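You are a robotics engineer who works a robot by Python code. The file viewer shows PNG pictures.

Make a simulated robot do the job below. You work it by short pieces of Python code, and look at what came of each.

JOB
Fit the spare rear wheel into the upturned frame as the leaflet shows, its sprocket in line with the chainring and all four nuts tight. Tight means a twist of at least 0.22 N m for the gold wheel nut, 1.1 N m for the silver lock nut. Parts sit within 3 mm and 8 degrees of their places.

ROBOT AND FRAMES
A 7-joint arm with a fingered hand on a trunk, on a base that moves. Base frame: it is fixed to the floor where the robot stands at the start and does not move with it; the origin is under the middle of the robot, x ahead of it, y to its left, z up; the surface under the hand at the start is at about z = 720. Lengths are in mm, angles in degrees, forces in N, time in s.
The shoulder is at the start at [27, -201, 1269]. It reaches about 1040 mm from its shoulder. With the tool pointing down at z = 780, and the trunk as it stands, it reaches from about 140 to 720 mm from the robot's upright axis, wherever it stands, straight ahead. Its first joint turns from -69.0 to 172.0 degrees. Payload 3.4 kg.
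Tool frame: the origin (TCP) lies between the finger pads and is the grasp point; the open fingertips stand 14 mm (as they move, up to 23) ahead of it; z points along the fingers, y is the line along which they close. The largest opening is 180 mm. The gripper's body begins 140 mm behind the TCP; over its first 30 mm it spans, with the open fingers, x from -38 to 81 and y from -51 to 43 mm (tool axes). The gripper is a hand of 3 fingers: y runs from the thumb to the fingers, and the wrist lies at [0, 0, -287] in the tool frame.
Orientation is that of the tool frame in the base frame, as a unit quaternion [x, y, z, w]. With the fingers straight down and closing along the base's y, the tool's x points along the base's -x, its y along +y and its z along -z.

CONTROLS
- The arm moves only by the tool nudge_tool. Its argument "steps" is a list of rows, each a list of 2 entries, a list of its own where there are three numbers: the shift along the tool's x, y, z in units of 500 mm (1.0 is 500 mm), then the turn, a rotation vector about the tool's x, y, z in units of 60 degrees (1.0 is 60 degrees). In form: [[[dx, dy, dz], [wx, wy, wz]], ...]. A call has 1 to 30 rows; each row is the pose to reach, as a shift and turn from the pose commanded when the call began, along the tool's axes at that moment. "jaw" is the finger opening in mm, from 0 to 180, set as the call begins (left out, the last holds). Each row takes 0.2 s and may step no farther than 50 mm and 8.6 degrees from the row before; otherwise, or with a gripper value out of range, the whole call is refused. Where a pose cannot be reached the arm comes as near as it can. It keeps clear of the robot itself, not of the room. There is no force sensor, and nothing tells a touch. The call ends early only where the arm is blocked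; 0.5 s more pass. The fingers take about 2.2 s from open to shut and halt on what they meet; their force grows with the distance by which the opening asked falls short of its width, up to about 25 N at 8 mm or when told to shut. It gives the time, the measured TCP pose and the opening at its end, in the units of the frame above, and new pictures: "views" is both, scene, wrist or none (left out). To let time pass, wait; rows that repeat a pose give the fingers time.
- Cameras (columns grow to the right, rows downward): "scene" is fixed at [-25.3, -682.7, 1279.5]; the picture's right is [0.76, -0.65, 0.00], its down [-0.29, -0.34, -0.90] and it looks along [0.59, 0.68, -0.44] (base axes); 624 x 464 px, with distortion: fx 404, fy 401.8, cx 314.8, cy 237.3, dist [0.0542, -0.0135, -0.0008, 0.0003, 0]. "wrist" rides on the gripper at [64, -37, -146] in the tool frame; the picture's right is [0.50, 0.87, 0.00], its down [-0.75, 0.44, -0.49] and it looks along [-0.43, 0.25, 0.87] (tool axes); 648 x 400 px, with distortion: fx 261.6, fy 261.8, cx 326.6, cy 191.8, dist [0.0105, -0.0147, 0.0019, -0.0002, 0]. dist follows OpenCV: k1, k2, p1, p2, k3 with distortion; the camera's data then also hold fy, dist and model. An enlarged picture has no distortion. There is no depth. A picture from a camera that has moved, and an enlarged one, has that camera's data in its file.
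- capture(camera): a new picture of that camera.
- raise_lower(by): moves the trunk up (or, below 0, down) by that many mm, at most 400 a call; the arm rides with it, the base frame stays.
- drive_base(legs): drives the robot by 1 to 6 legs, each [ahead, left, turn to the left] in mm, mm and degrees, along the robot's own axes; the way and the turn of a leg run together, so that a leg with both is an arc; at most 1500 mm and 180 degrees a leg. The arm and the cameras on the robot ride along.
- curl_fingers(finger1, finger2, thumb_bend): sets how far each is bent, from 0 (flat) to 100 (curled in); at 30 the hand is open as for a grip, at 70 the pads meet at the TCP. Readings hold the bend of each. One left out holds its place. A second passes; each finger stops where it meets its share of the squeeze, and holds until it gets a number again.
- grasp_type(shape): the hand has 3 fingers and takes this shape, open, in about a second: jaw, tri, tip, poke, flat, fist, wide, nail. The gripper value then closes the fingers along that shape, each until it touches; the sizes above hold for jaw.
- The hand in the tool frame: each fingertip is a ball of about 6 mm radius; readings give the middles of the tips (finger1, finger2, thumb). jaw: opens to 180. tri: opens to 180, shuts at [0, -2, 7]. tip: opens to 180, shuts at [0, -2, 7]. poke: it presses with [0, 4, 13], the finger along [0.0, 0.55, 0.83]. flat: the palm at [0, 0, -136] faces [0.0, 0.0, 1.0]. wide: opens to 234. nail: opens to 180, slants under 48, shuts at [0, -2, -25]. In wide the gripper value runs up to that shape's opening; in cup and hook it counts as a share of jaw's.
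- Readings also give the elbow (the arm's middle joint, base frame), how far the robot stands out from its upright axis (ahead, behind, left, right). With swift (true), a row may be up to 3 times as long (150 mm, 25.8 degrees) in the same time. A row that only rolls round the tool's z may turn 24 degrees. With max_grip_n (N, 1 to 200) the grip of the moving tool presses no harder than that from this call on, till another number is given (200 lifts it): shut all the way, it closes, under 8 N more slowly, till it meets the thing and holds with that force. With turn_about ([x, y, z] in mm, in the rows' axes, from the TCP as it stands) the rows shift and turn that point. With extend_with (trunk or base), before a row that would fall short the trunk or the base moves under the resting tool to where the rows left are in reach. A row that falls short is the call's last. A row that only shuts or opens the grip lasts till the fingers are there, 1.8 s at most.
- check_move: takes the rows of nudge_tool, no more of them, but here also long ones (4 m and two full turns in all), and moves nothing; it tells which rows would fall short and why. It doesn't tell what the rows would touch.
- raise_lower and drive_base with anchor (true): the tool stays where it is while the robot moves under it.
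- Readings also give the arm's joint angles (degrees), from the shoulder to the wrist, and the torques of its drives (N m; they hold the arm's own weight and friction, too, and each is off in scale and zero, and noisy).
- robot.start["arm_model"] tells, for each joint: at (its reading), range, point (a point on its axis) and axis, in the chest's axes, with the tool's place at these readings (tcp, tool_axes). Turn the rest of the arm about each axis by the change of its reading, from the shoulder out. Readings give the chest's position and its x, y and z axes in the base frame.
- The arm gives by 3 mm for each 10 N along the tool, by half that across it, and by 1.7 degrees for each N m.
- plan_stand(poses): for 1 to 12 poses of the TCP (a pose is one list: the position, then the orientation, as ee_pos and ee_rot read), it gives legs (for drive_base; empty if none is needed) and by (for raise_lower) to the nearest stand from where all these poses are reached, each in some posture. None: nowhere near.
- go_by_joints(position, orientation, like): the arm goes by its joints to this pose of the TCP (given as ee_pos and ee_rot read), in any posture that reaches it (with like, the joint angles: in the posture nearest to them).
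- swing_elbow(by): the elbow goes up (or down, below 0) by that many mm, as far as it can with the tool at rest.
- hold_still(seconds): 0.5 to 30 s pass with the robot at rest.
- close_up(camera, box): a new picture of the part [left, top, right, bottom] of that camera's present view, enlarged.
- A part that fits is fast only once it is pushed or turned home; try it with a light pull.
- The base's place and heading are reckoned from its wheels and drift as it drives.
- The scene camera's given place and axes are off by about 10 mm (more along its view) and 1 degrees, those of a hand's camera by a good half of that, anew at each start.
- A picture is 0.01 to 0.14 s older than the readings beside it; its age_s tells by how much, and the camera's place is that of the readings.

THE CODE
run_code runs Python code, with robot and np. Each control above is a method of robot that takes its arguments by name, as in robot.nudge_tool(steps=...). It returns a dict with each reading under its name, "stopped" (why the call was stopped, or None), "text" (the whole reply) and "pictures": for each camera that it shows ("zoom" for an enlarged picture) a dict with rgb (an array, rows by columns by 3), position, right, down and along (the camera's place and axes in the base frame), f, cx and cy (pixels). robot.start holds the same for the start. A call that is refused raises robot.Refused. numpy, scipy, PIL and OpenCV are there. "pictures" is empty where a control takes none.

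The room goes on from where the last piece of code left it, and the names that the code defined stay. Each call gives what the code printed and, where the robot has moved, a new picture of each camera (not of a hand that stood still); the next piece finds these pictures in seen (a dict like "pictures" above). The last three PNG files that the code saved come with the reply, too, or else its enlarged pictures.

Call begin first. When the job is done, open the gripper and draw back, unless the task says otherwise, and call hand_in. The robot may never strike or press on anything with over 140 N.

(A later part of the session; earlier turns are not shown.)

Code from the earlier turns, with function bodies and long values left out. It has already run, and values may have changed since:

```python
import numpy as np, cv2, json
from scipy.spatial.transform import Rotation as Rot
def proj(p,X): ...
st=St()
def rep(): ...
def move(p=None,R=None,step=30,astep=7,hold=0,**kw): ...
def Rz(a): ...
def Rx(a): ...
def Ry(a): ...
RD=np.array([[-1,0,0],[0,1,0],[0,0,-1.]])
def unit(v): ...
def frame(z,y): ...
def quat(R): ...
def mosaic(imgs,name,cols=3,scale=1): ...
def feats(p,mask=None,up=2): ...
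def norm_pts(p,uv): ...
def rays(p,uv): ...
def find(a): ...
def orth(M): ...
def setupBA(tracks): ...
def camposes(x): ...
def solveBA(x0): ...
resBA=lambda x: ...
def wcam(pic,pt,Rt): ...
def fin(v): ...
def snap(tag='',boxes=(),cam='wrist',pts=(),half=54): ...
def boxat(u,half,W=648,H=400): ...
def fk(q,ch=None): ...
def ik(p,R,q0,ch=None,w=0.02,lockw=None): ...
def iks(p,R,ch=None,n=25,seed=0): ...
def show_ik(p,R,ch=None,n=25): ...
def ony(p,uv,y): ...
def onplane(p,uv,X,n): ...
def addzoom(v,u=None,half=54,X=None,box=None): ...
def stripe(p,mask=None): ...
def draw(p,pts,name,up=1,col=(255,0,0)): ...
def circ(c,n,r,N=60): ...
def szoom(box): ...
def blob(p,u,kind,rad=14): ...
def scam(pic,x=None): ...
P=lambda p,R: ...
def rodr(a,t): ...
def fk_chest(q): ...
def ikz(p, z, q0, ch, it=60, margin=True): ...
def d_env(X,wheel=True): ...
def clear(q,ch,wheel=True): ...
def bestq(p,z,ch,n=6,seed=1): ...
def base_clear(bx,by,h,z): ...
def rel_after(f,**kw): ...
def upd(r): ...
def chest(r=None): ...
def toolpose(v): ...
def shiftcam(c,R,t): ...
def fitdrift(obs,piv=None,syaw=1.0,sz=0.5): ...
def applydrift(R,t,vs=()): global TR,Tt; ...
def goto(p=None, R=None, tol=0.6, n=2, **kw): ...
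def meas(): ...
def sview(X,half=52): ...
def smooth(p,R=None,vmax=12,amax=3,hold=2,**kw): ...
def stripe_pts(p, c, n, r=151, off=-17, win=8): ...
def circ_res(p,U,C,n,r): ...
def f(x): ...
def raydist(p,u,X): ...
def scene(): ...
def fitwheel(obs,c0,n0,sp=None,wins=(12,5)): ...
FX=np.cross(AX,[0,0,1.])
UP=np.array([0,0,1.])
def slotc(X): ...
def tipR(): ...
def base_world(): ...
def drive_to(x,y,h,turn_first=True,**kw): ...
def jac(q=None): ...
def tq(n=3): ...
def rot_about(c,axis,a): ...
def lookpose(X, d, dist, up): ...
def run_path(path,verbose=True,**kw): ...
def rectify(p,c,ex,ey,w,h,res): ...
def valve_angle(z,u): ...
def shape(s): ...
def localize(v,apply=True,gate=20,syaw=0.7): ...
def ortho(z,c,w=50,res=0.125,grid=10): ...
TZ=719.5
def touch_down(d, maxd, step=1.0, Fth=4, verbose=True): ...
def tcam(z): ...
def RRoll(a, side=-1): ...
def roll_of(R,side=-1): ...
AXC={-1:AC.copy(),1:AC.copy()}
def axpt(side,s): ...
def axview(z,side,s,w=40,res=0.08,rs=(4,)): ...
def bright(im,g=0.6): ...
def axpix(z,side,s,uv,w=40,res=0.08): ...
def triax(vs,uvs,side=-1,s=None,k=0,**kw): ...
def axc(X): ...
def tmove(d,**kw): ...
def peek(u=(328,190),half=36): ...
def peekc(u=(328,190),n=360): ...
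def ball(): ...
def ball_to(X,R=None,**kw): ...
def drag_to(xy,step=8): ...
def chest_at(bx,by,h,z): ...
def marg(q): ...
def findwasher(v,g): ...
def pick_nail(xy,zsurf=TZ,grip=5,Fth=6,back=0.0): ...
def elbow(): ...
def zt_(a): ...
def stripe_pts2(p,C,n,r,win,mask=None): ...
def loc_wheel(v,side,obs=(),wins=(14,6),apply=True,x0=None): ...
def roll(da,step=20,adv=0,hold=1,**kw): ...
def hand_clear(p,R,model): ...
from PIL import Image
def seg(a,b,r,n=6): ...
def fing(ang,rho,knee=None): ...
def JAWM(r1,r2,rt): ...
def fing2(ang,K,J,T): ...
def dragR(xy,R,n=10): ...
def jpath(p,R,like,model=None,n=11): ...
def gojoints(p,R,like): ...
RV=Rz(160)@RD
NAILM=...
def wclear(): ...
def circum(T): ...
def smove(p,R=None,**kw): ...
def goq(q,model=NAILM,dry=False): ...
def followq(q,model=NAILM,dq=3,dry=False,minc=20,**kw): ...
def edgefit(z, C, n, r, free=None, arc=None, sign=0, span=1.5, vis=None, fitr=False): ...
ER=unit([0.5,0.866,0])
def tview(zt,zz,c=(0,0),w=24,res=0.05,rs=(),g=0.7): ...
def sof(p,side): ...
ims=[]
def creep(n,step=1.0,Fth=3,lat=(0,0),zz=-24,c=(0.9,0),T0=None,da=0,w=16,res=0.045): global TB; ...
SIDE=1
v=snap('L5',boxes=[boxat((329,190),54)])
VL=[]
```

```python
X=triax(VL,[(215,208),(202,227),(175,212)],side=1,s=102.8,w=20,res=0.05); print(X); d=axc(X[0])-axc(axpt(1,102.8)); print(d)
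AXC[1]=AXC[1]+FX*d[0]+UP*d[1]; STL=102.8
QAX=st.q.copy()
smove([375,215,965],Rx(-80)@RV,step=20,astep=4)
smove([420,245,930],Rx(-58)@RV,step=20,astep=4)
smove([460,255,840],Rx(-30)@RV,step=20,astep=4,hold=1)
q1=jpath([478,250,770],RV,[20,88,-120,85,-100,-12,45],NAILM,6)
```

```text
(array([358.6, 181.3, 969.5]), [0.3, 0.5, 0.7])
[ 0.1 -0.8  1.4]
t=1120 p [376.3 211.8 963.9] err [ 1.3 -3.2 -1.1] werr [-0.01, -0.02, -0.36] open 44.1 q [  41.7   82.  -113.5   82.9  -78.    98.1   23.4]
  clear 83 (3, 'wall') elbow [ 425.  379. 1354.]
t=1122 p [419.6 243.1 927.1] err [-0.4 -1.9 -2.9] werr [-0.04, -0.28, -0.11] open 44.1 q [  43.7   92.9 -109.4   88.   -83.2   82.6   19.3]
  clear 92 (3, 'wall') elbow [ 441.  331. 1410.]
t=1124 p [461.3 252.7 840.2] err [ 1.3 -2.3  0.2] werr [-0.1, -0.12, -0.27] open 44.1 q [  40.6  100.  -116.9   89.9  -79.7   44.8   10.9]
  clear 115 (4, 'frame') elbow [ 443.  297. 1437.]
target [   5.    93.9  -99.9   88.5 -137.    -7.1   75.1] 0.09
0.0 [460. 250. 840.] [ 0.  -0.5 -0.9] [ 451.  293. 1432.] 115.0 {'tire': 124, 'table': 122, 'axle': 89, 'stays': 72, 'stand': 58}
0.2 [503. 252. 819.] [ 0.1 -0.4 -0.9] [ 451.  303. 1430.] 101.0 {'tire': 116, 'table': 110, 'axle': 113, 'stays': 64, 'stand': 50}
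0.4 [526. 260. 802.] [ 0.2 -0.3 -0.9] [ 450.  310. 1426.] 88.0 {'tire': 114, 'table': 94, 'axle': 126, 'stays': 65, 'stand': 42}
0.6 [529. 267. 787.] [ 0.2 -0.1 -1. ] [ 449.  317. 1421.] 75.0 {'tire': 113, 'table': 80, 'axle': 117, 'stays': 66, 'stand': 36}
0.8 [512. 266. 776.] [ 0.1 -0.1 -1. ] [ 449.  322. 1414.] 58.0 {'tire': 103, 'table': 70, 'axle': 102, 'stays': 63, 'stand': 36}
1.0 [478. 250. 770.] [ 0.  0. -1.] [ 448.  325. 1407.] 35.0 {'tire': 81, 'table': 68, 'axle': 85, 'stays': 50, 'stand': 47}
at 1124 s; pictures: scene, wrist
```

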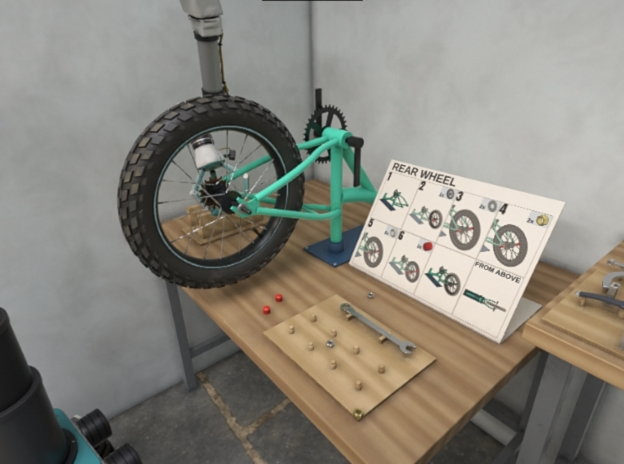

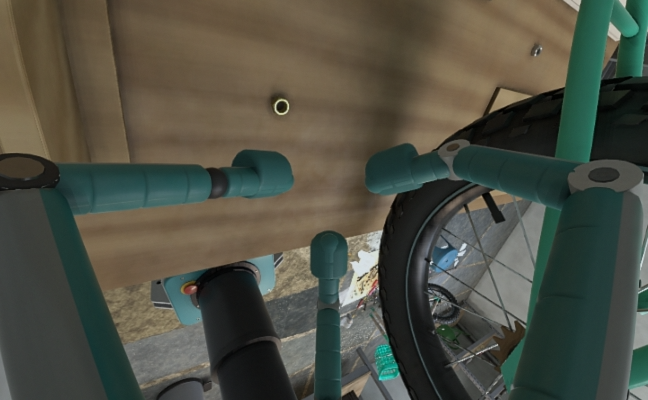

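```python
q1=jpath([462,245,745],RV,[22,86,-124,82,-105,-12,48],NAILM,5)
gojoints([462,245,745],RV,q1); print(elbow().round(0),wclear())
move(jaw=27,hold=2,verbose=False)
goto([478,242,725],RV,step=10)
v=snap('g1j',pts=[[478,242,725]],half=54); Image.fromarray(ortho(v['zc'][0],[478,242,726.5],30,0.04,5)).save('a.png')
```

```text
target [  24.    90.  -122.1   85.2 -119.9   -9.1   58.8] 0.03
0.0 [460. 250. 840.] [ 0.  -0.5 -0.9] [ 451.  293. 1432.] 115.0 {'tire': 124, 'table': 122, 'axle': 89, 'stays': 72, 'stand': 58}
0.2 [495. 250. 805.] [ 0.1 -0.4 -0.9] [ 451.  304. 1421.] 96.0 {'tire': 112, 'table': 97, 'axle': 116, 'stays': 59, 'stand': 41}
0.5 [509. 255. 778.] [ 0.2 -0.2 -0.9] [ 450.  313. 1409.] 77.0 {'tire': 105, 'table': 71, 'axle': 111, 'stays': 60, 'stand': 29}
0.8 [497. 256. 757.] [ 0.1 -0.1 -1. ] [ 449.  320. 1395.] 56.0 {'tire': 96, 'table': 52, 'axle': 89, 'stays': 66, 'stand': 24}
1.0 [462. 245. 745.] [ 0.  0. -1.] [ 447.  325. 1381.] 30.0 {'tire': 77, 'table': 43, 'axle': 67, 'stays': 38, 'stand': 34}
None [-142.7, 224.5, 97.7] [-131.6, 223.3, 1414.1] [272.0, 280.0, 270.0, 709.0]
t=1126 p [462.1 246.4 745.2] err [0. 0. 0.] werr [0.0, 0.0, 0.0] open 44.1 q [  29.6   90.1 -128.5   85.2 -116.6  -10.    55.6]
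[ 440.  326. 1386.] {'tire': 105, 'table': 268, 'axle': 73, 'stays': 48, 'stand': 198}
t=1130 p [478.8 241.6 725.5] err [ 1.  -0.2 -0.2] werr [-0.0, -0.0, -0.16] open 26.9 q [  27.6   85.9 -129.4   79.4 -118.3  -13.4   60.4]
at 1130 s; pictures: scene, wrist, a.png
```

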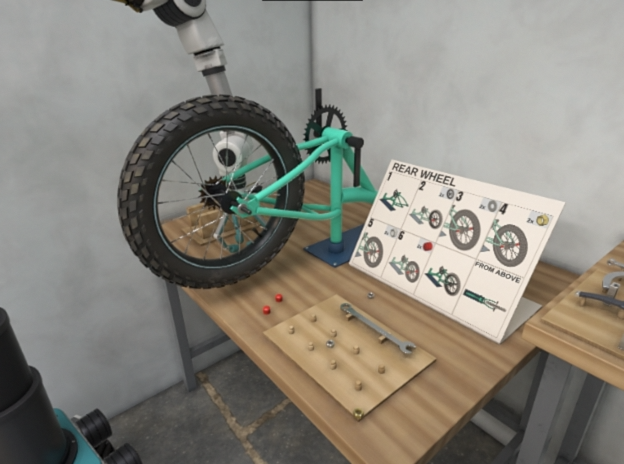

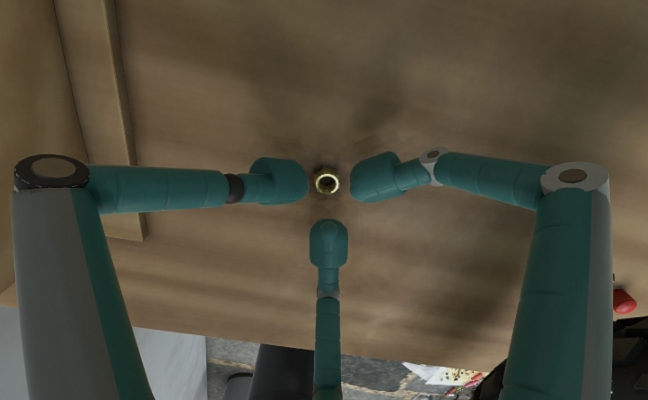

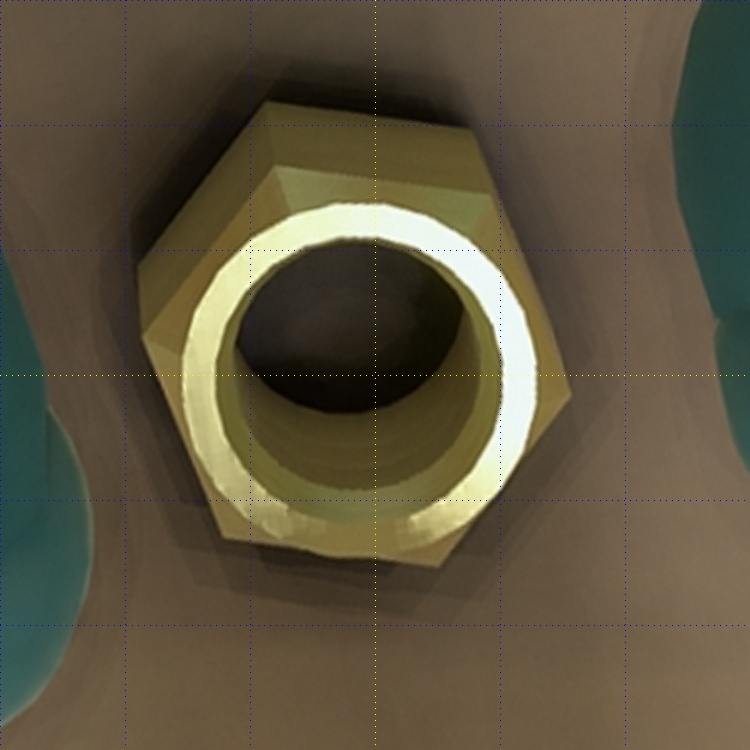

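```python
RN=Rz(142.8)@RD
goto([478.4,242.8,715],RN,step=6)
pick_nail([478.4,242.8],TZ+1.5,5,6,0.0)
```

```text
t=1133 p [477.7 240.  715.6] err [-0.  -2.1 -0.3] werr [-0.14, -0.07, 0.18] open 26.9 q [  21.    84.3 -122.8   77.7 -119.3  -13.2   78.6]
t=1135 p [478.1 241.3 707.6] err [-0.5 -2.6 -1. ] werr [-0.14, -0.07, 0.33] open 26.9 q [  20.5   83.2 -122.6   76.5 -118.9  -13.5   78.9]
[(-707.0, 0.3), (-705.7, 0.2), (-705.3, -0.3), (-703.0, 0.3), (-702.1, 1.8), (-701.6, 0.7), (-701.8, 3.2), (-701.8, 2.1), (-701.7, 4.6), (-701.2, 6.9)]
t=1144 p [481.1 243.  700.1] err [ 2.4 -0.9  3. ] werr [-0.11, -0.33, 0.33] open 16.3 q [  19.9   81.5 -122.8   74.3 -119.   -14.2   80.1]
t=1145 p [479.  243.6 712.9] err [ 0.3 -0.3 -0.2] werr [-0.07, -0.22, 0.33] open 13.9 q [  21.4   83.9 -123.    77.1 -120.4  -13.1   80. ]
[[11.2, 5.7, -26.3], [-10.9, 6.0, -27.0], [-0.1, -11.2, -25.7]]
at 1145 s; pictures: scene, wrist, a.png
```

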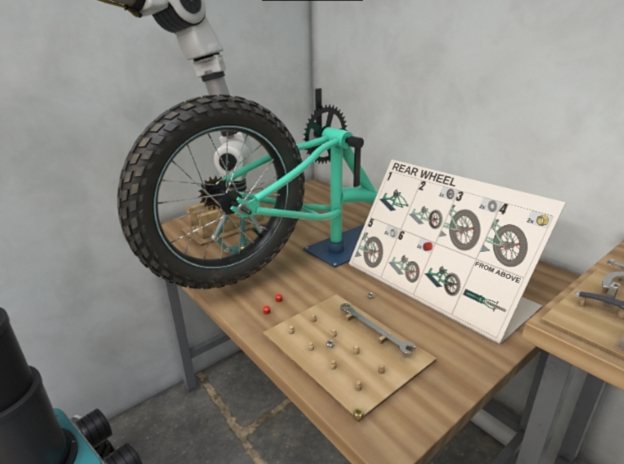

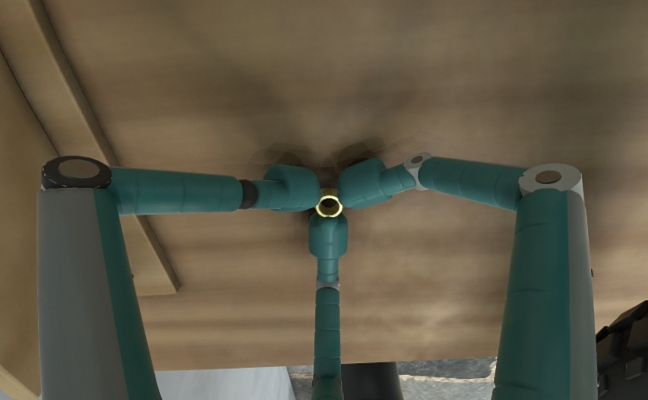

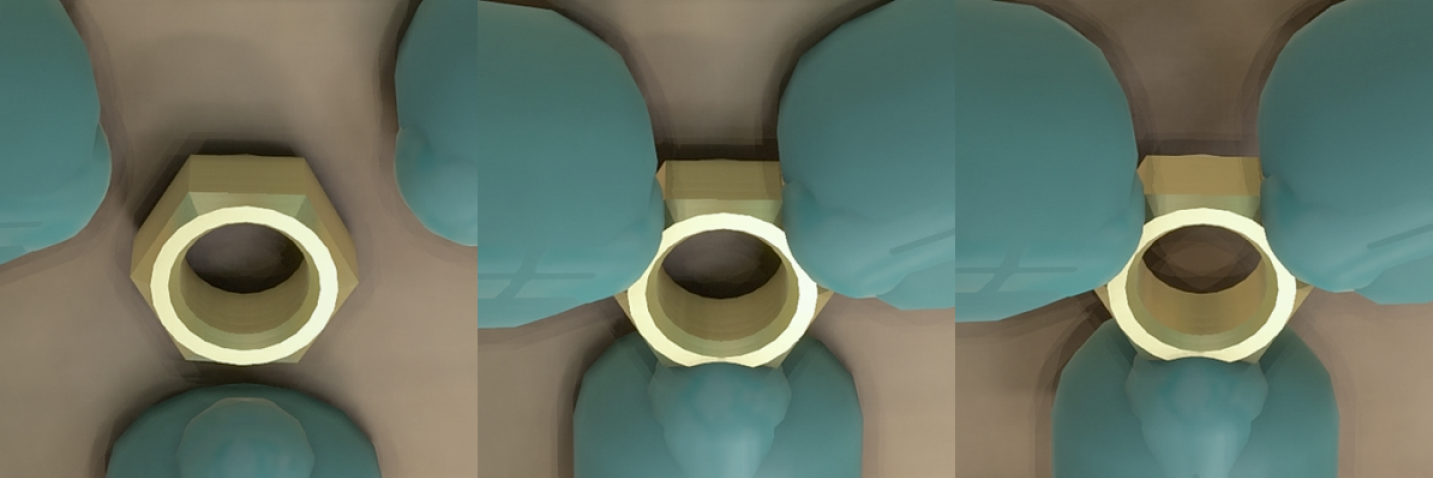

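```python
move(jaw=0,max_grip_n=10,hold=5,verbose=False); a=peekc((328,200),398)
move(st.cp+[0,0,24],step=8,hold=2); upd(robot.hold_still(seconds=4)); b=peekc((328,200),398); print(st.r['fingertips'])
mosaic([a,b],'a.png',2,1.2)
q1=jpath([460,255,840],Rx(-30)@RN,[36,100,-114,90,-80,45,28],NAILM,5)
```

```text
t=1148 p [479.2 242.  736.8] err [ 0.6 -1.9 -0.3] werr [-0.07, -0.22, 0.33] open 13.1 q [  24.    88.2 -123.4   81.6 -124.2  -11.1   81.4]
[[9.6, 6.0, -25.1], [-9.7, 5.8, -25.8], [-0.7, -11.3, -26.5]]
target [  36.9   99.2 -113.5   89.2  -78.3   44.8   27.2] 0.0
0.0 [479. 240. 738.] [ 0.  0. -1.] [ 445.  329. 1371.] 24.0 {'tire': 60, 'table': 37, 'axle': 75, 'stays': 29, 'stand': 47}
0.2 [514. 255. 751.] [ 0.2 -0.1 -1. ] [ 447.  324. 1387.] 54.0 {'tire': 83, 'table': 44, 'axle': 91, 'stays': 61, 'stand': 33}
0.5 [523. 256. 773.] [ 0.2 -0.2 -0.9] [ 449.  318. 1403.] 77.0 {'tire': 92, 'table': 63, 'axle': 118, 'stays': 50, 'stand': 37}
0.8 [504. 253. 802.] [ 0.1 -0.4 -0.9] [ 450.  310. 1418.] 96.0 {'tire': 102, 'table': 93, 'axle': 127, 'stays': 49, 'stand': 47}
1.0 [460. 255. 840.] [ 0.  -0.5 -0.9] [ 450.  300. 1432.] 120.0 {'tire': 123, 'table': 125, 'axle': 117, 'stays': 67, 'stand': 63}
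at 1152 s; pictures: scene, wrist, a.png
```

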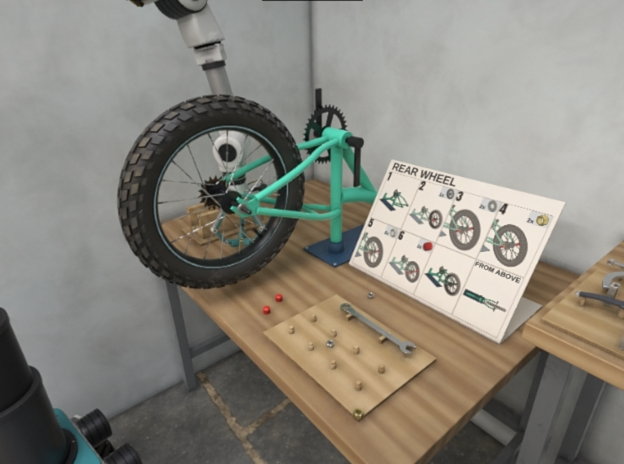

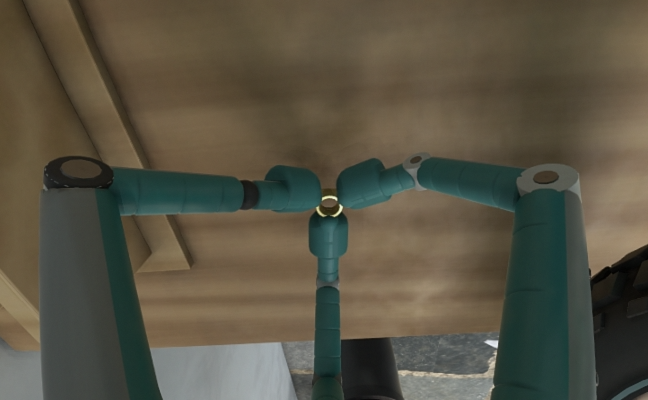

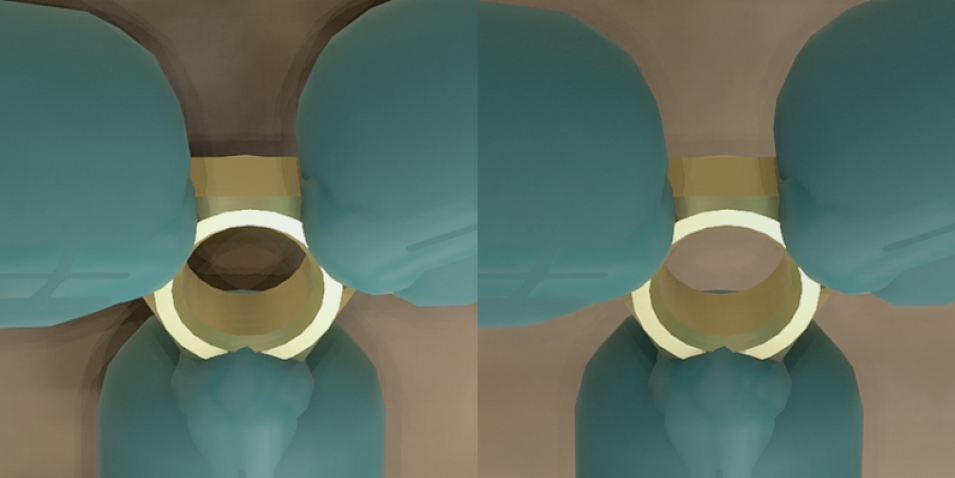

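```python
try:
    gojoints([460,255,840],Rx(-30)@RN,q1)
except robot.Refused as e:
    print('refused',e); followq(q1,dq=2)
print(elbow().round(0),st.r['fingertips'])
if st.q[5]>20:
    smove([420,240,935],Rx(-58)@RN,step=20,astep=4)
    smove([380,220,960],Rx(-74)@RN,step=20,astep=4,hold=1)
Image.fromarray(peekc((328,200),398)).save('a.png')
```

```text
refused it found no way there; nothing moved
to [460. 259. 839.] [-0.  -0.5 -0.9] {'tire': 65, 'table': 37, 'axle': 76, 'stays': 35, 'stand': 33, 'arm': 29}
t=1158 p [459.1 255.5 838.4] err [-0.9 -3.6 -0.3] werr [-0.22, -0.1, 0.3] open 13.1 q [  25.6   96.2 -105.8   87.5  -75.8   41.4   27. ]
[ 442.  320. 1437.]
[ 442.  320. 1437.] [[9.6, 6.0, -25.1], [-9.7, 5.8, -25.8], [-0.7, -11.3, -26.5]]
t=1160 p [416.7 238.5 935.4] err [-3.3 -1.5  0.4] werr [-0.15, -0.14, 0.18] open 13.1 q [ 28.2  92.2 -95.5  88.1 -82.6  81.2  36.9]
  clear 96 (3, 'wall') elbow [ 442.  336. 1416.]
t=1162 p [380.4 218.6 961.4] err [ 0.4 -1.4  1.4] werr [-0.03, -0.13, 0.12] open 13.1 q [ 27.2  84.4 -95.7  85.1 -81.4  95.3  41.5]
  clear 84 (3, 'wall') elbow [ 431.  361. 1372.]
at 1162 s; pictures: scene, wrist, a.png
```

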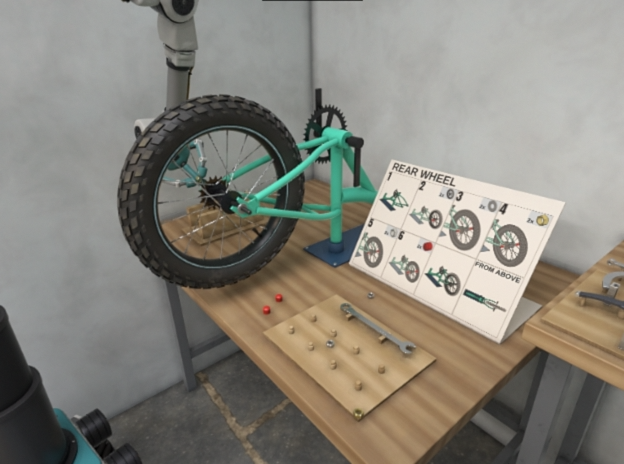

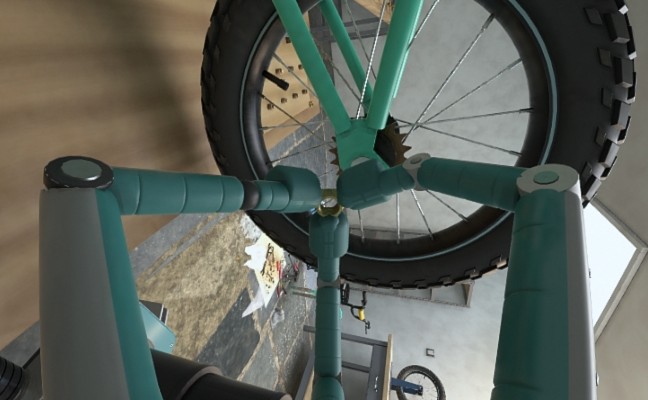

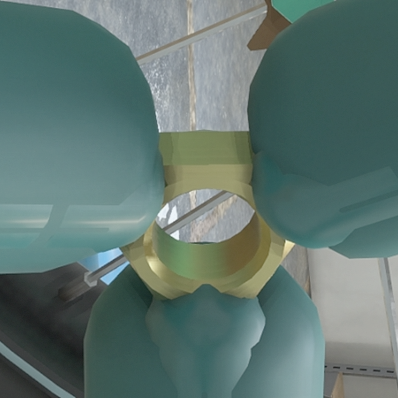

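```python
smove(axpt(1,115),RRoll(20,1),step=15,astep=4,hold=1)
goto(axpt(1,92),RRoll(20,1),step=6,tol=0.5)
def look3(das=(0,-90,-90),w=20,res=0.045,zn=-19.3):
    ims=[];ims2=[]
    for da in das:
        if da: roll(da,hold=2,verbose=False)
        v=snap('n',boxes=[boxat((329,195),40)]); zt=tcam(v['z'][0]); s=sof(v['tp'],SIDE); print(round(s,1),(axc(v['tp'])-axc(axpt(SIDE,s))).round(1),st.q)
        ims.append(tview(zt,s-STL-2.0,(0.85,0),w,res,(3.85,4.7)))
    mosaic(ims,'a.png',len(ims),1)
    mosaic([tview(zt,zn,(0.85,0),w,res,(4.7,7.1)),tview(zt,zn-6.7,(0.85,0),w,res,(5.7,7.1))],'b.png',2,1)
look3()
```

```text
t=1164 p [358.8 190.3 969.2] err [-0.  -1.9 -0.3] werr [-0.12, -0.03, 0.17] open 13.1 q [ 23.4  74.9 -98.3  75.9 -77.8 105.   24. ]
  clear 100 (3, 'wall') elbow [ 410.  377. 1310.]
t=1166 p [358.5 168.5 969.9] err [-0.6 -2.5 -0.1] werr [-0.15, -0.19, 0.33] open 13.1 q [ 21.6  75.7 -98.8  77.8 -77.8 102.5  24.5]
91.8 [-0.7 -0.1 -0. ] [ 21.6  75.7 -98.8  77.8 -77.8 102.5  24.5]
93.1 [-0.5 -0.2 -0. ] [ 20.5  75.5 -97.6  77.2 -78.1 102.6 -65.6]
91.5 [ 0.8  0.1 -0. ] [  17.2   75.6  -93.4   77.3  -79.1  103.4 -155.5]
at 1169 s; pictures: scene, wrist, a.png, b.png
```

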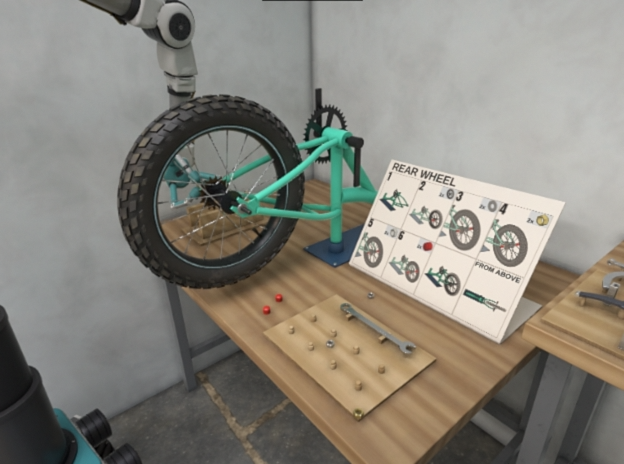

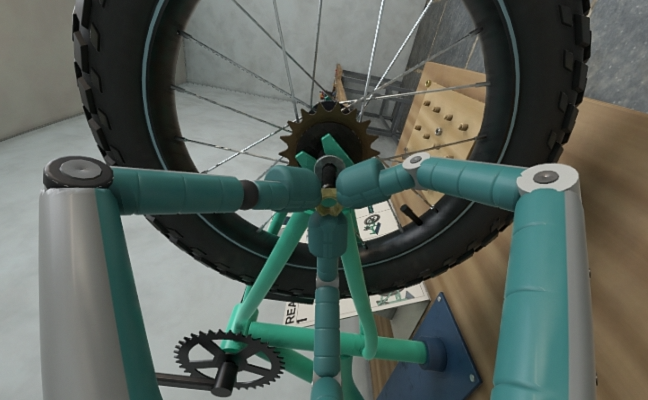

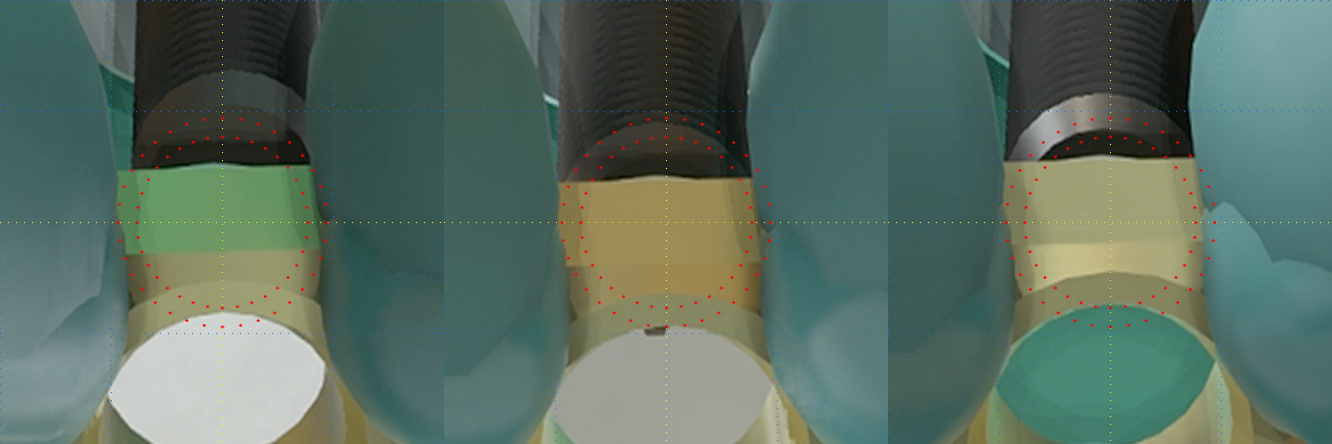

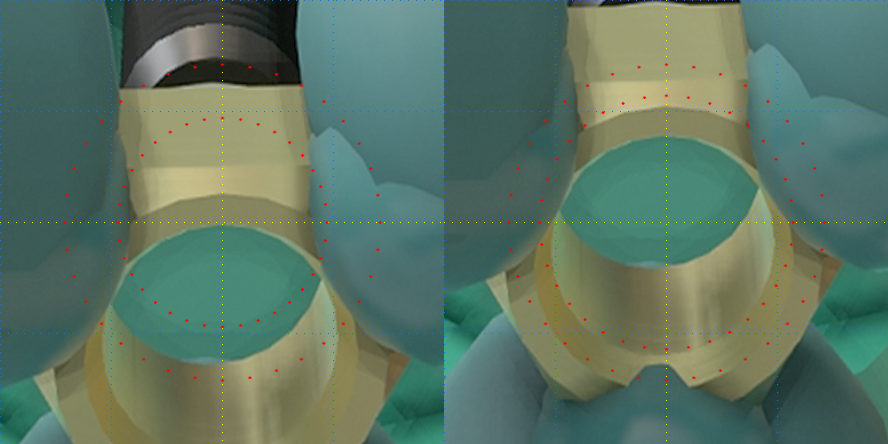

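```python
tmove([0,0,4],step=2,hold=1,verbose=False)
creep(9,1.0,4,w=24,res=0.07,zz=-22)
```

```text
[(88.1, 88.8, 1.1), (84.2, 87.8, 0.7), (83.9, 86.8, 0.9), (83.7, 85.8, 0.3), (82.3, 84.8, 1.2), (82.9, 83.8, 2.0), (82.5, 82.8, 1.8), (79.9, 81.8, 1.4), (78.2, 80.8, 1.1)]
at 1176 s; pictures: scene, wrist, a.png
```

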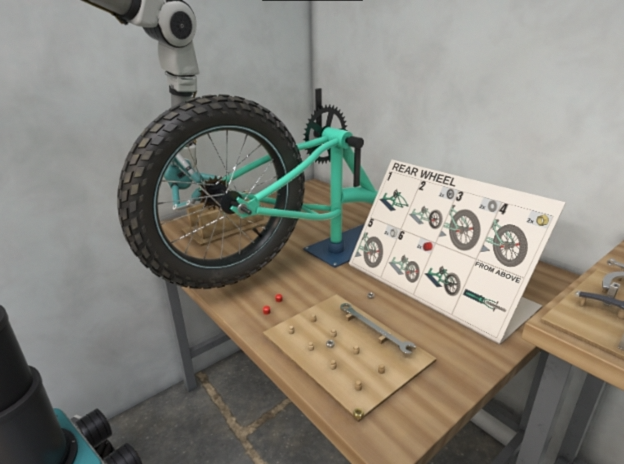

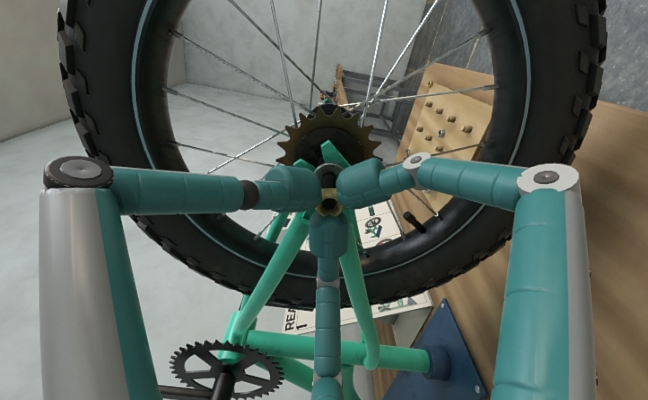

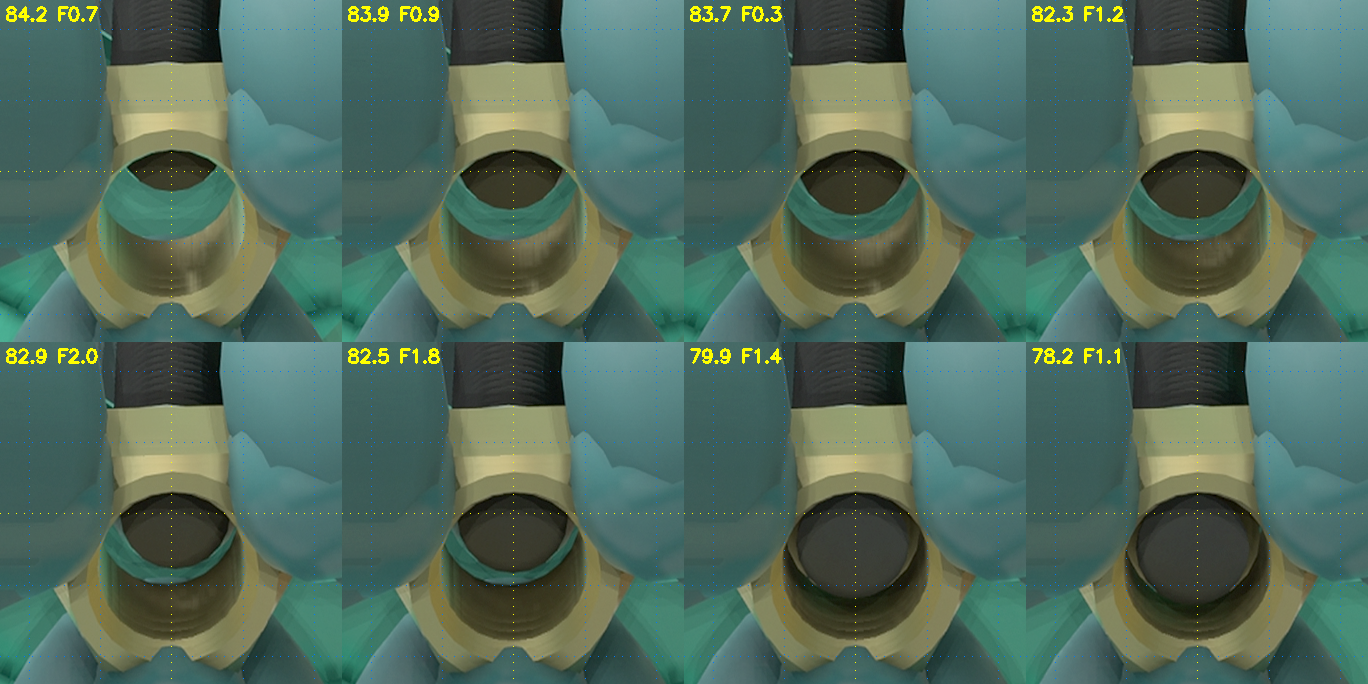

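```python
creep(8,1.0,4,w=24,res=0.07,zz=-22,T0=1)
```

```text
[(77.6, 79.8, 1.4), (76.1, 78.8, 2.1), (73.7, 77.8, 1.0), (74.4, 76.8, 1.9), (74.5, 75.8, 1.4), (72.3, 74.8, 2.0), (72.5, 73.8, 1.9), (71.3, 72.8, 2.0)]
at 1180 s; pictures: scene, wrist, a.png
```

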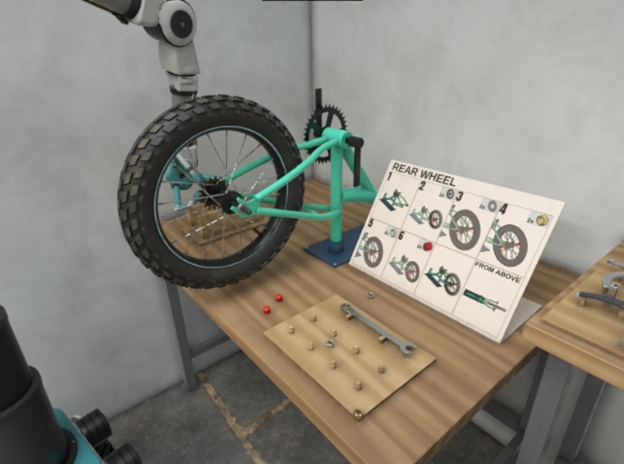

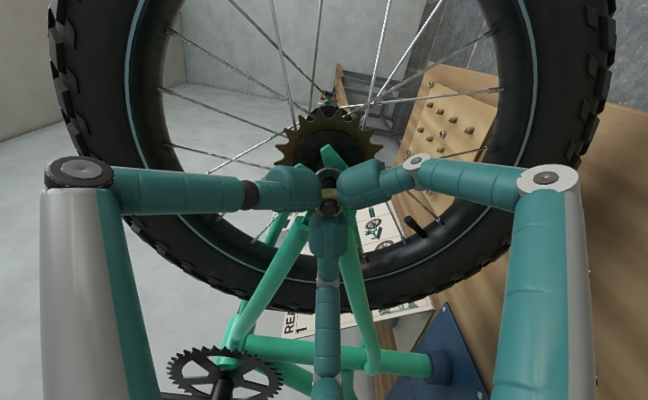

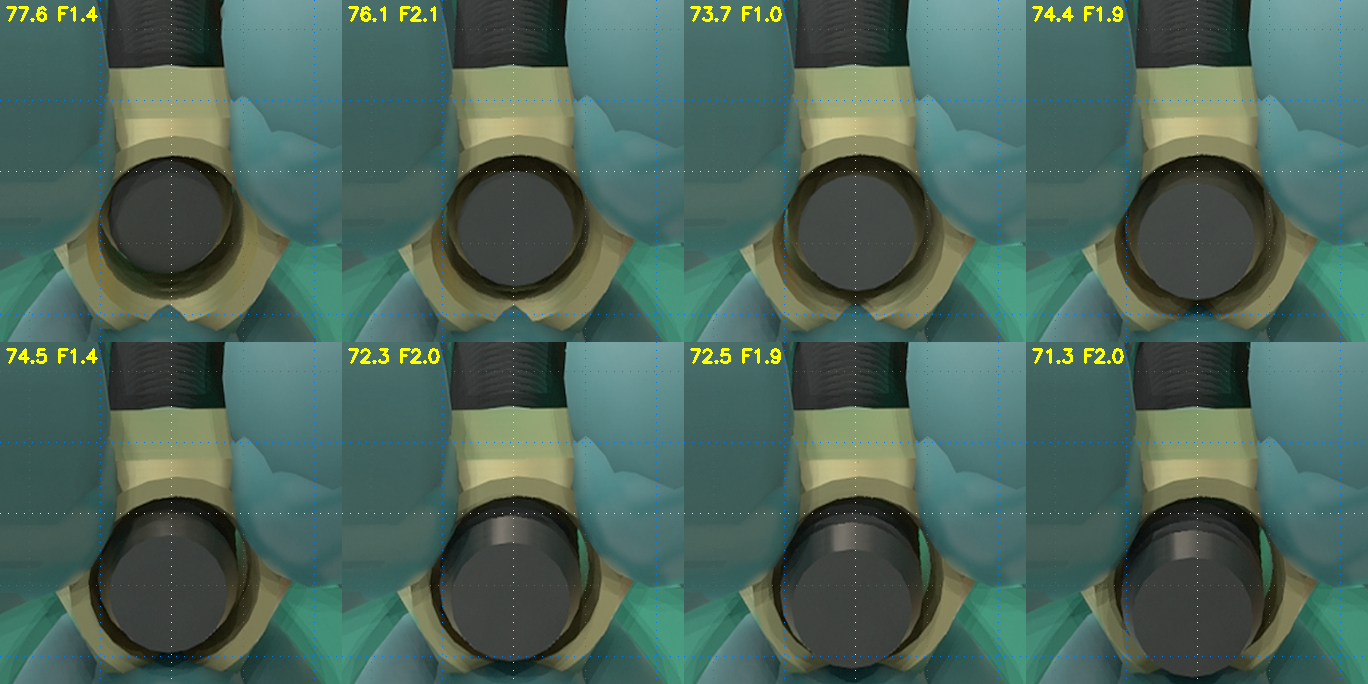

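```python
tmove(ER*-0.3,hold=1,verbose=False)
creep(14,1.3,4.5,w=24,res=0.07,zz=-22,T0=1)
```

```text
[(69.6, 71.5, 1.9), (68.9, 70.2, 2.2), (66.9, 68.9, 2.0), (66.3, 67.6, 2.4), (63.6, 66.3, 2.4), (63.4, 65.0, 2.3), (61.2, 63.7, 2.5), (58.9, 62.4, 2.6), (59.5, 61.1, 2.8), (59.2, 59.8, 4.2), (58.9, 58.5, 5.9)]
at 1187 s; pictures: scene, wrist, a.png
```

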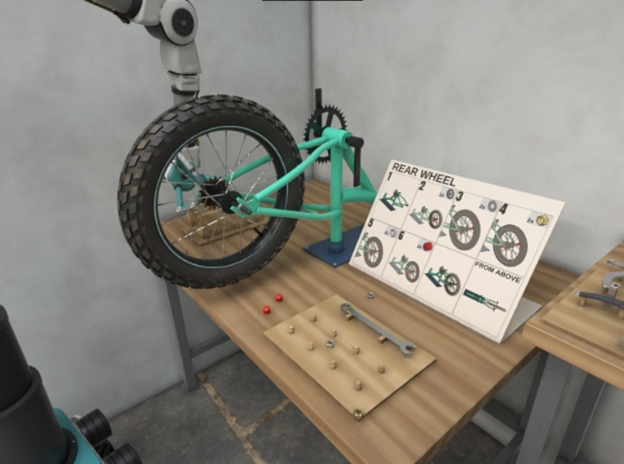

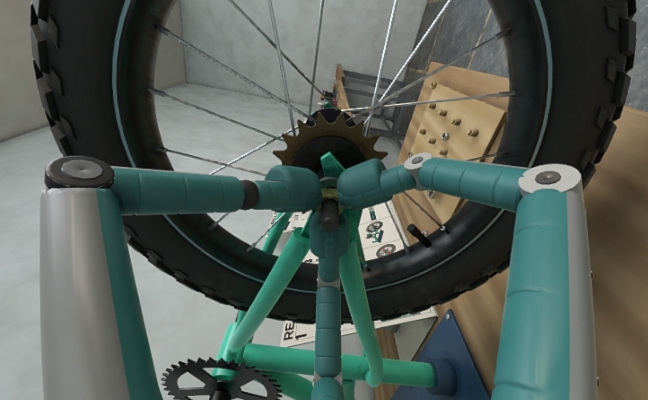

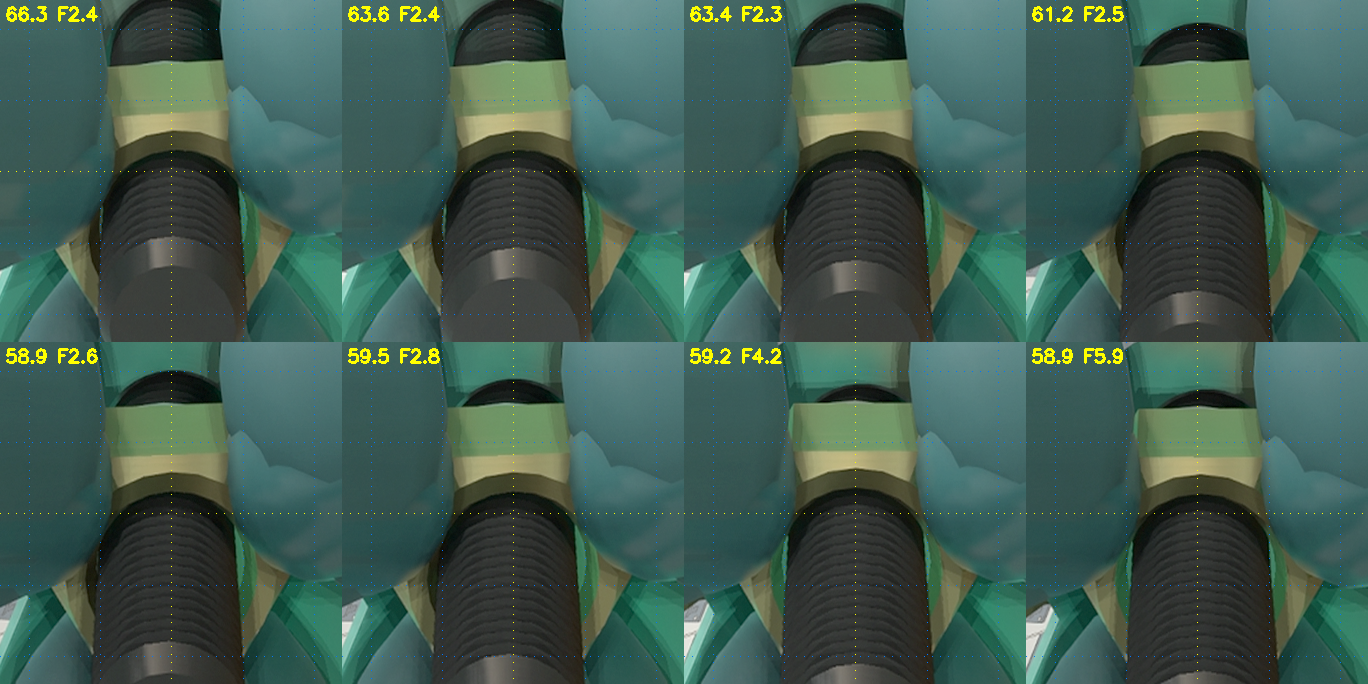

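```python
def npic(zz=-22,w=30,res=0.09,txt=''):
    z=robot.close_up(camera='wrist',box=[int(round(x)) for x in boxat((329,198),54)])['pictures']['zoom']
    im=tview(tcam(z),zz,(0.85,0),w,res); cv2.putText(im,txt,(5,20),0,0.6,(255,255,0),2); return im
def stroke(total,sub=40,adv=0.0,Tmax=0.25,T7=None,step=14,pics=True):
    global ims
    n=int(round(abs(total)/sub)); out=[]; ims=[]; g=jac()[:3].T@st.cR[:,2]
    T7=st.r['joint torques'][6] if T7 is None else T7
    for i in range(n):
        roll(total/n,step=step,adv=adv/n,hold=1,verbose=False)
        T=np.array(st.r['joint torques']); Fp=g[:6]@(T-TB)[:6]/(g[:6]@g[:6])
        we=np.degrees(Rot.from_matrix(st.cR.T@st.R).as_rotvec())[2]
        out.append((round(st.q[6]),round(float(sof(st.p,SIDE)),1),round(float(Fp),1),round(float(T[6]-T7),2),round(float(we),1),st.r['opening']))
        if pics: ims.append(npic(txt='%d T%.2f'%(st.q[6],T[6]-T7)))
        if st.fail or abs(T[6]-T7)>Tmax: break
    print('q7 s F T werr open',out)
    if pics: mosaic(ims[-8:],'a.png',min(4,len(ims)),1)
    return out
print(TB, st.r['joint torques'])
tmove([0,0,-0.7],hold=1,verbose=False)
o=stroke(320,40,1.0,0.3,TB[6])
```

```text
[ 4.7 16.5  1.1 -2.4  0.1  0.6  0.3] [1.88, 17.31, -0.81, -0.88, 0.33, 1.25, 0.33]
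q7 s F T werr open [(-115, 58.8, 2.2, -0.06, 0.1, 13.3), (-75, 59.1, 3.0, 0.05, -0.0, 12.8), (-35, 58.9, 3.5, 0.07, 0.3, 12.9), (5, 58.7, 3.1, 0.08, 0.0, 13.0), (45, 57.1, 1.9, 0.11, 0.2, 13.0), (85, 56.9, 4.2, 0.07, 0.0, 13.0), (124, 58.2, 3.0, 0.03, -0.0, 13.0), (164, 57.9, 2.3, 0.04, 0.1, 12.9)]
at 1198 s; pictures: scene, wrist, a.png
```

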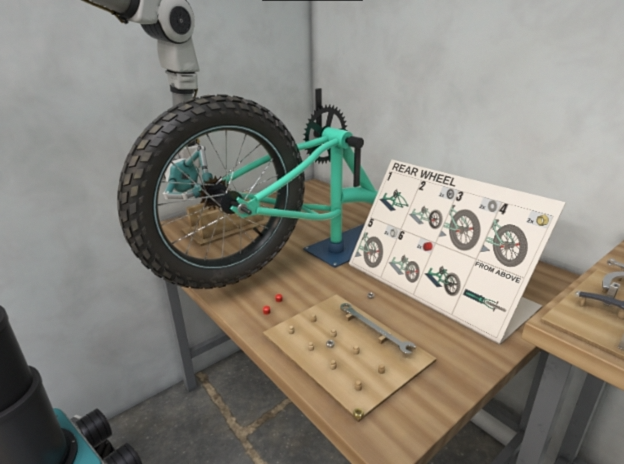

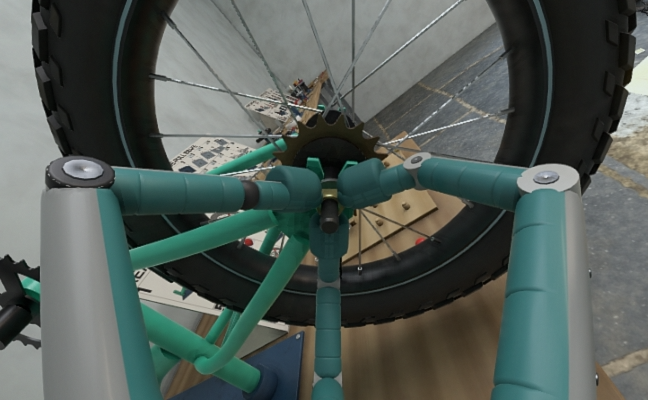

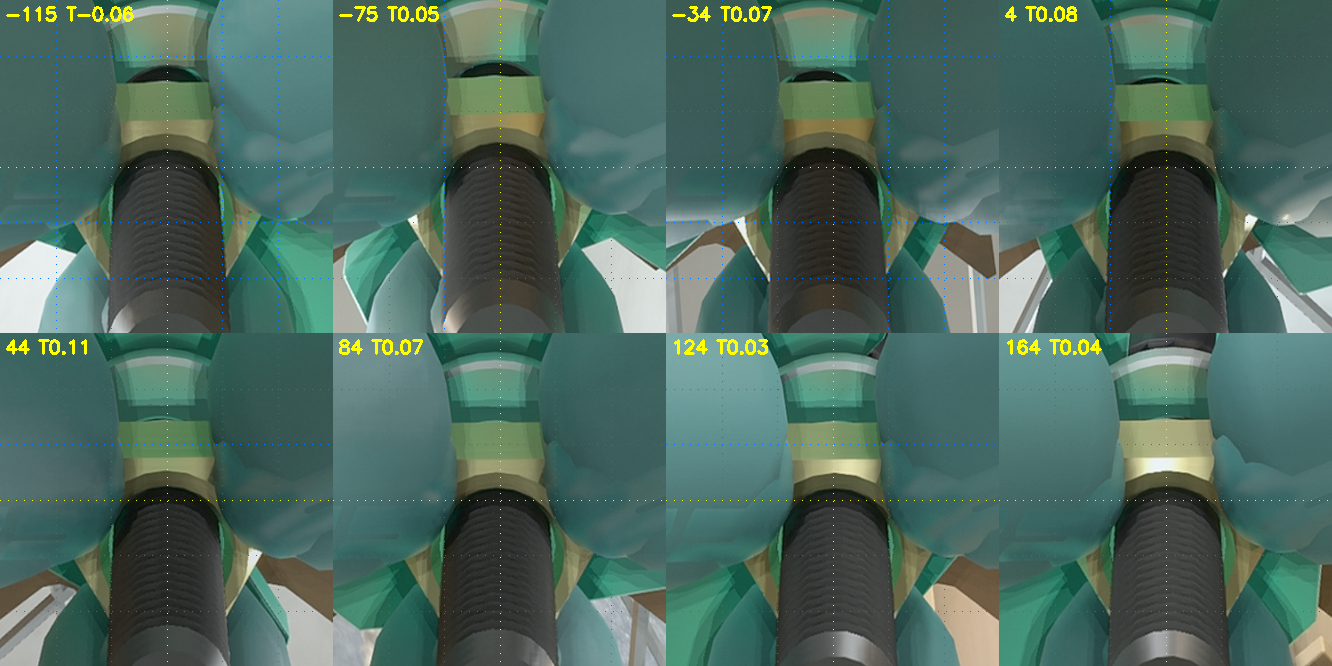

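```python
move(jaw=28,hold=4,verbose=False); a=npic()
tmove([0,0,-72],step=12,hold=1)
shape('jaw'); move(jaw=28,hold=10,max_grip_n=200,verbose=False)
aN=roll_of(st.cR,1); print(aN,st.r['fingertips'])
base7=[]
for i in range(10):
    roll(-30,hold=1,verbose=False); base7.append((st.q[6],st.r['joint torques'][6]))
print(np.round(base7,2).tolist())
goto(axpt(1,100),step=10)
v=snap('n2',boxes=[boxat((328,175),54)]); zt=tcam(v['z'][0]); print(sof(v['tp'],1))
mosaic([a,tview(zt,sof(v['tp'],1)-83.5-2,(0.85,0),30,0.09)],'a.png',2,1.5)
```

```text
t=1202 p [359.7 205.3 969.1] err [-0.1 -2.1 -1.2] werr [-0.18, 0.04, -0.11] open 28.0 q [  28.9   74.3 -103.7   74.6  -76.2  105.6  163. ]
160.0 [[16.9, 10.5, 6.6], [-16.4, 10.2, 7.1], [-0.2, -21.8, 7.0]]
[[133.3, 0.3], [103.3, 0.28], [73.3, 0.32], [43.3, 0.3], [12.9, 0.31], [-17.1, 0.29], [-46.7, 0.29], [-76.8, 0.27], [-106.2, 0.26], [-136.3, 0.29]]
t=1220 p [358.1 176.6 968.4] err [-0.6 -1.  -1.3] werr [0.01, -0.28, 0.37] open 27.5 q [  17.7   75.4  -92.8   76.9  -79.3  104.4 -135.5]
99.22409971683658
at 1220 s; pictures: scene, wrist, a.png
```

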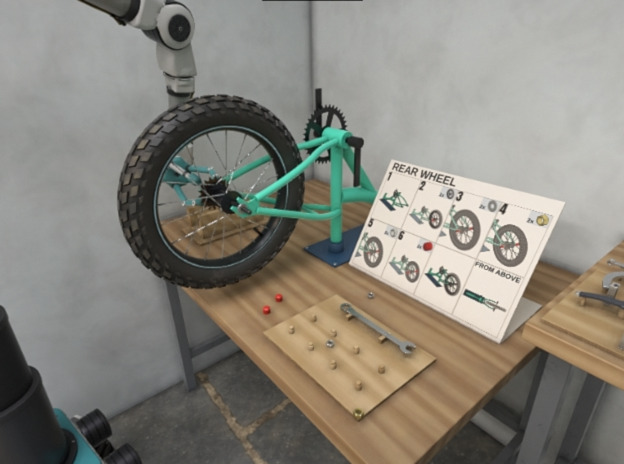

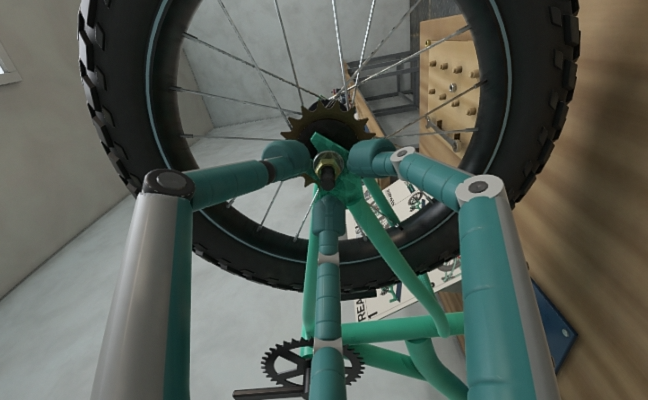

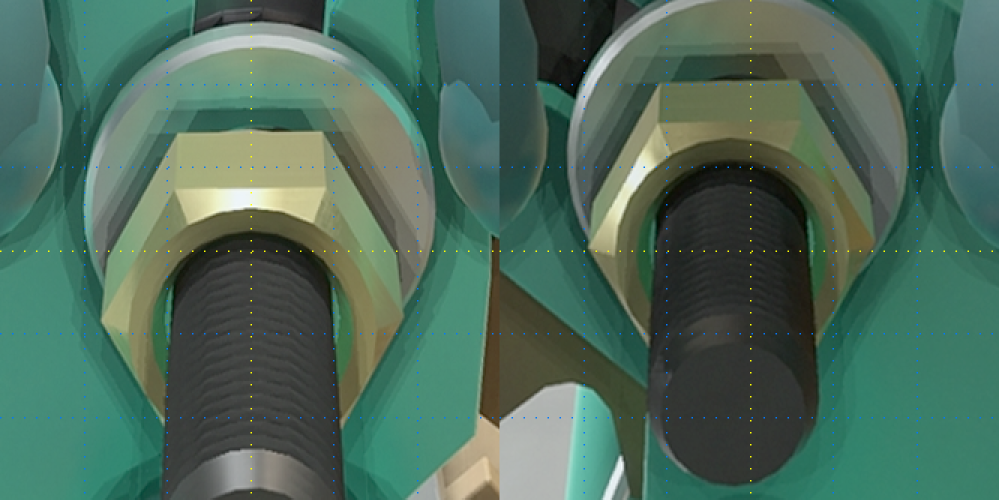

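```python
goto(axpt(1,87.7),step=5,tol=0.5); a=npic(zz=4)
move(jaw=0,max_grip_n=10,hold=5,verbose=False); b=npic(zz=4); print(st.r['fingertips'],st.r['opening'])
mosaic([a,b],'b.png',2,1.3)
TB=tq(2)
def npic(zz=4,w=30,res=0.09,txt=''):
    z=robot.close_up(camera='wrist',box=[int(round(x)) for x in boxat(proj(tcam(VL[0]['pic']),[0,0,zz]),54)])['pictures']['zoom']
    im=tview(tcam(z),zz,(0.85,0),w,res); cv2.putText(im,txt,(5,20),0,0.6,(255,255,0),2); return im
o=stroke(300,30,1.2,0.2,0.30)
```

```text
t=1222 p [358.5 164.6 971. ] err [-0.3 -1.4  0.9] werr [0.01, -0.28, 0.37] open 27.5 q [  16.7   76.1  -93.1   78.1  -79.2  103.1 -135.1]
[[9.7, 4.3, 6.8], [-9.8, 5.7, 7.5], [-0.1, -11.3, 7.5]] 11.6
q7 s F T werr open [(-105, 87.7, 0.5, 0.01, 0.4, 12.3), (-76, 87.5, 1.4, 0.03, -0.1, 12.4), (-46, 87.1, 1.4, -0.02, 0.1, 12.5), (-16, 87.5, 1.3, 0.07, 0.1, 10.9), (14, 87.2, 2.8, 0.01, 0.1, 11.3), (44, 86.5, 2.5, 0.03, 0.1, 11.9), (74, 86.7, 1.6, 0.1, 0.1, 11.1), (104, 86.7, 1.0, 0.01, 0.1, 11.5), (134, 86.6, 1.3, 0.07, 0.1, 10.9), (164, 86.5, 1.1, 0.04, 0.1, 11.0)]
at 1238 s; pictures: scene, wrist, b.png, a.png
```

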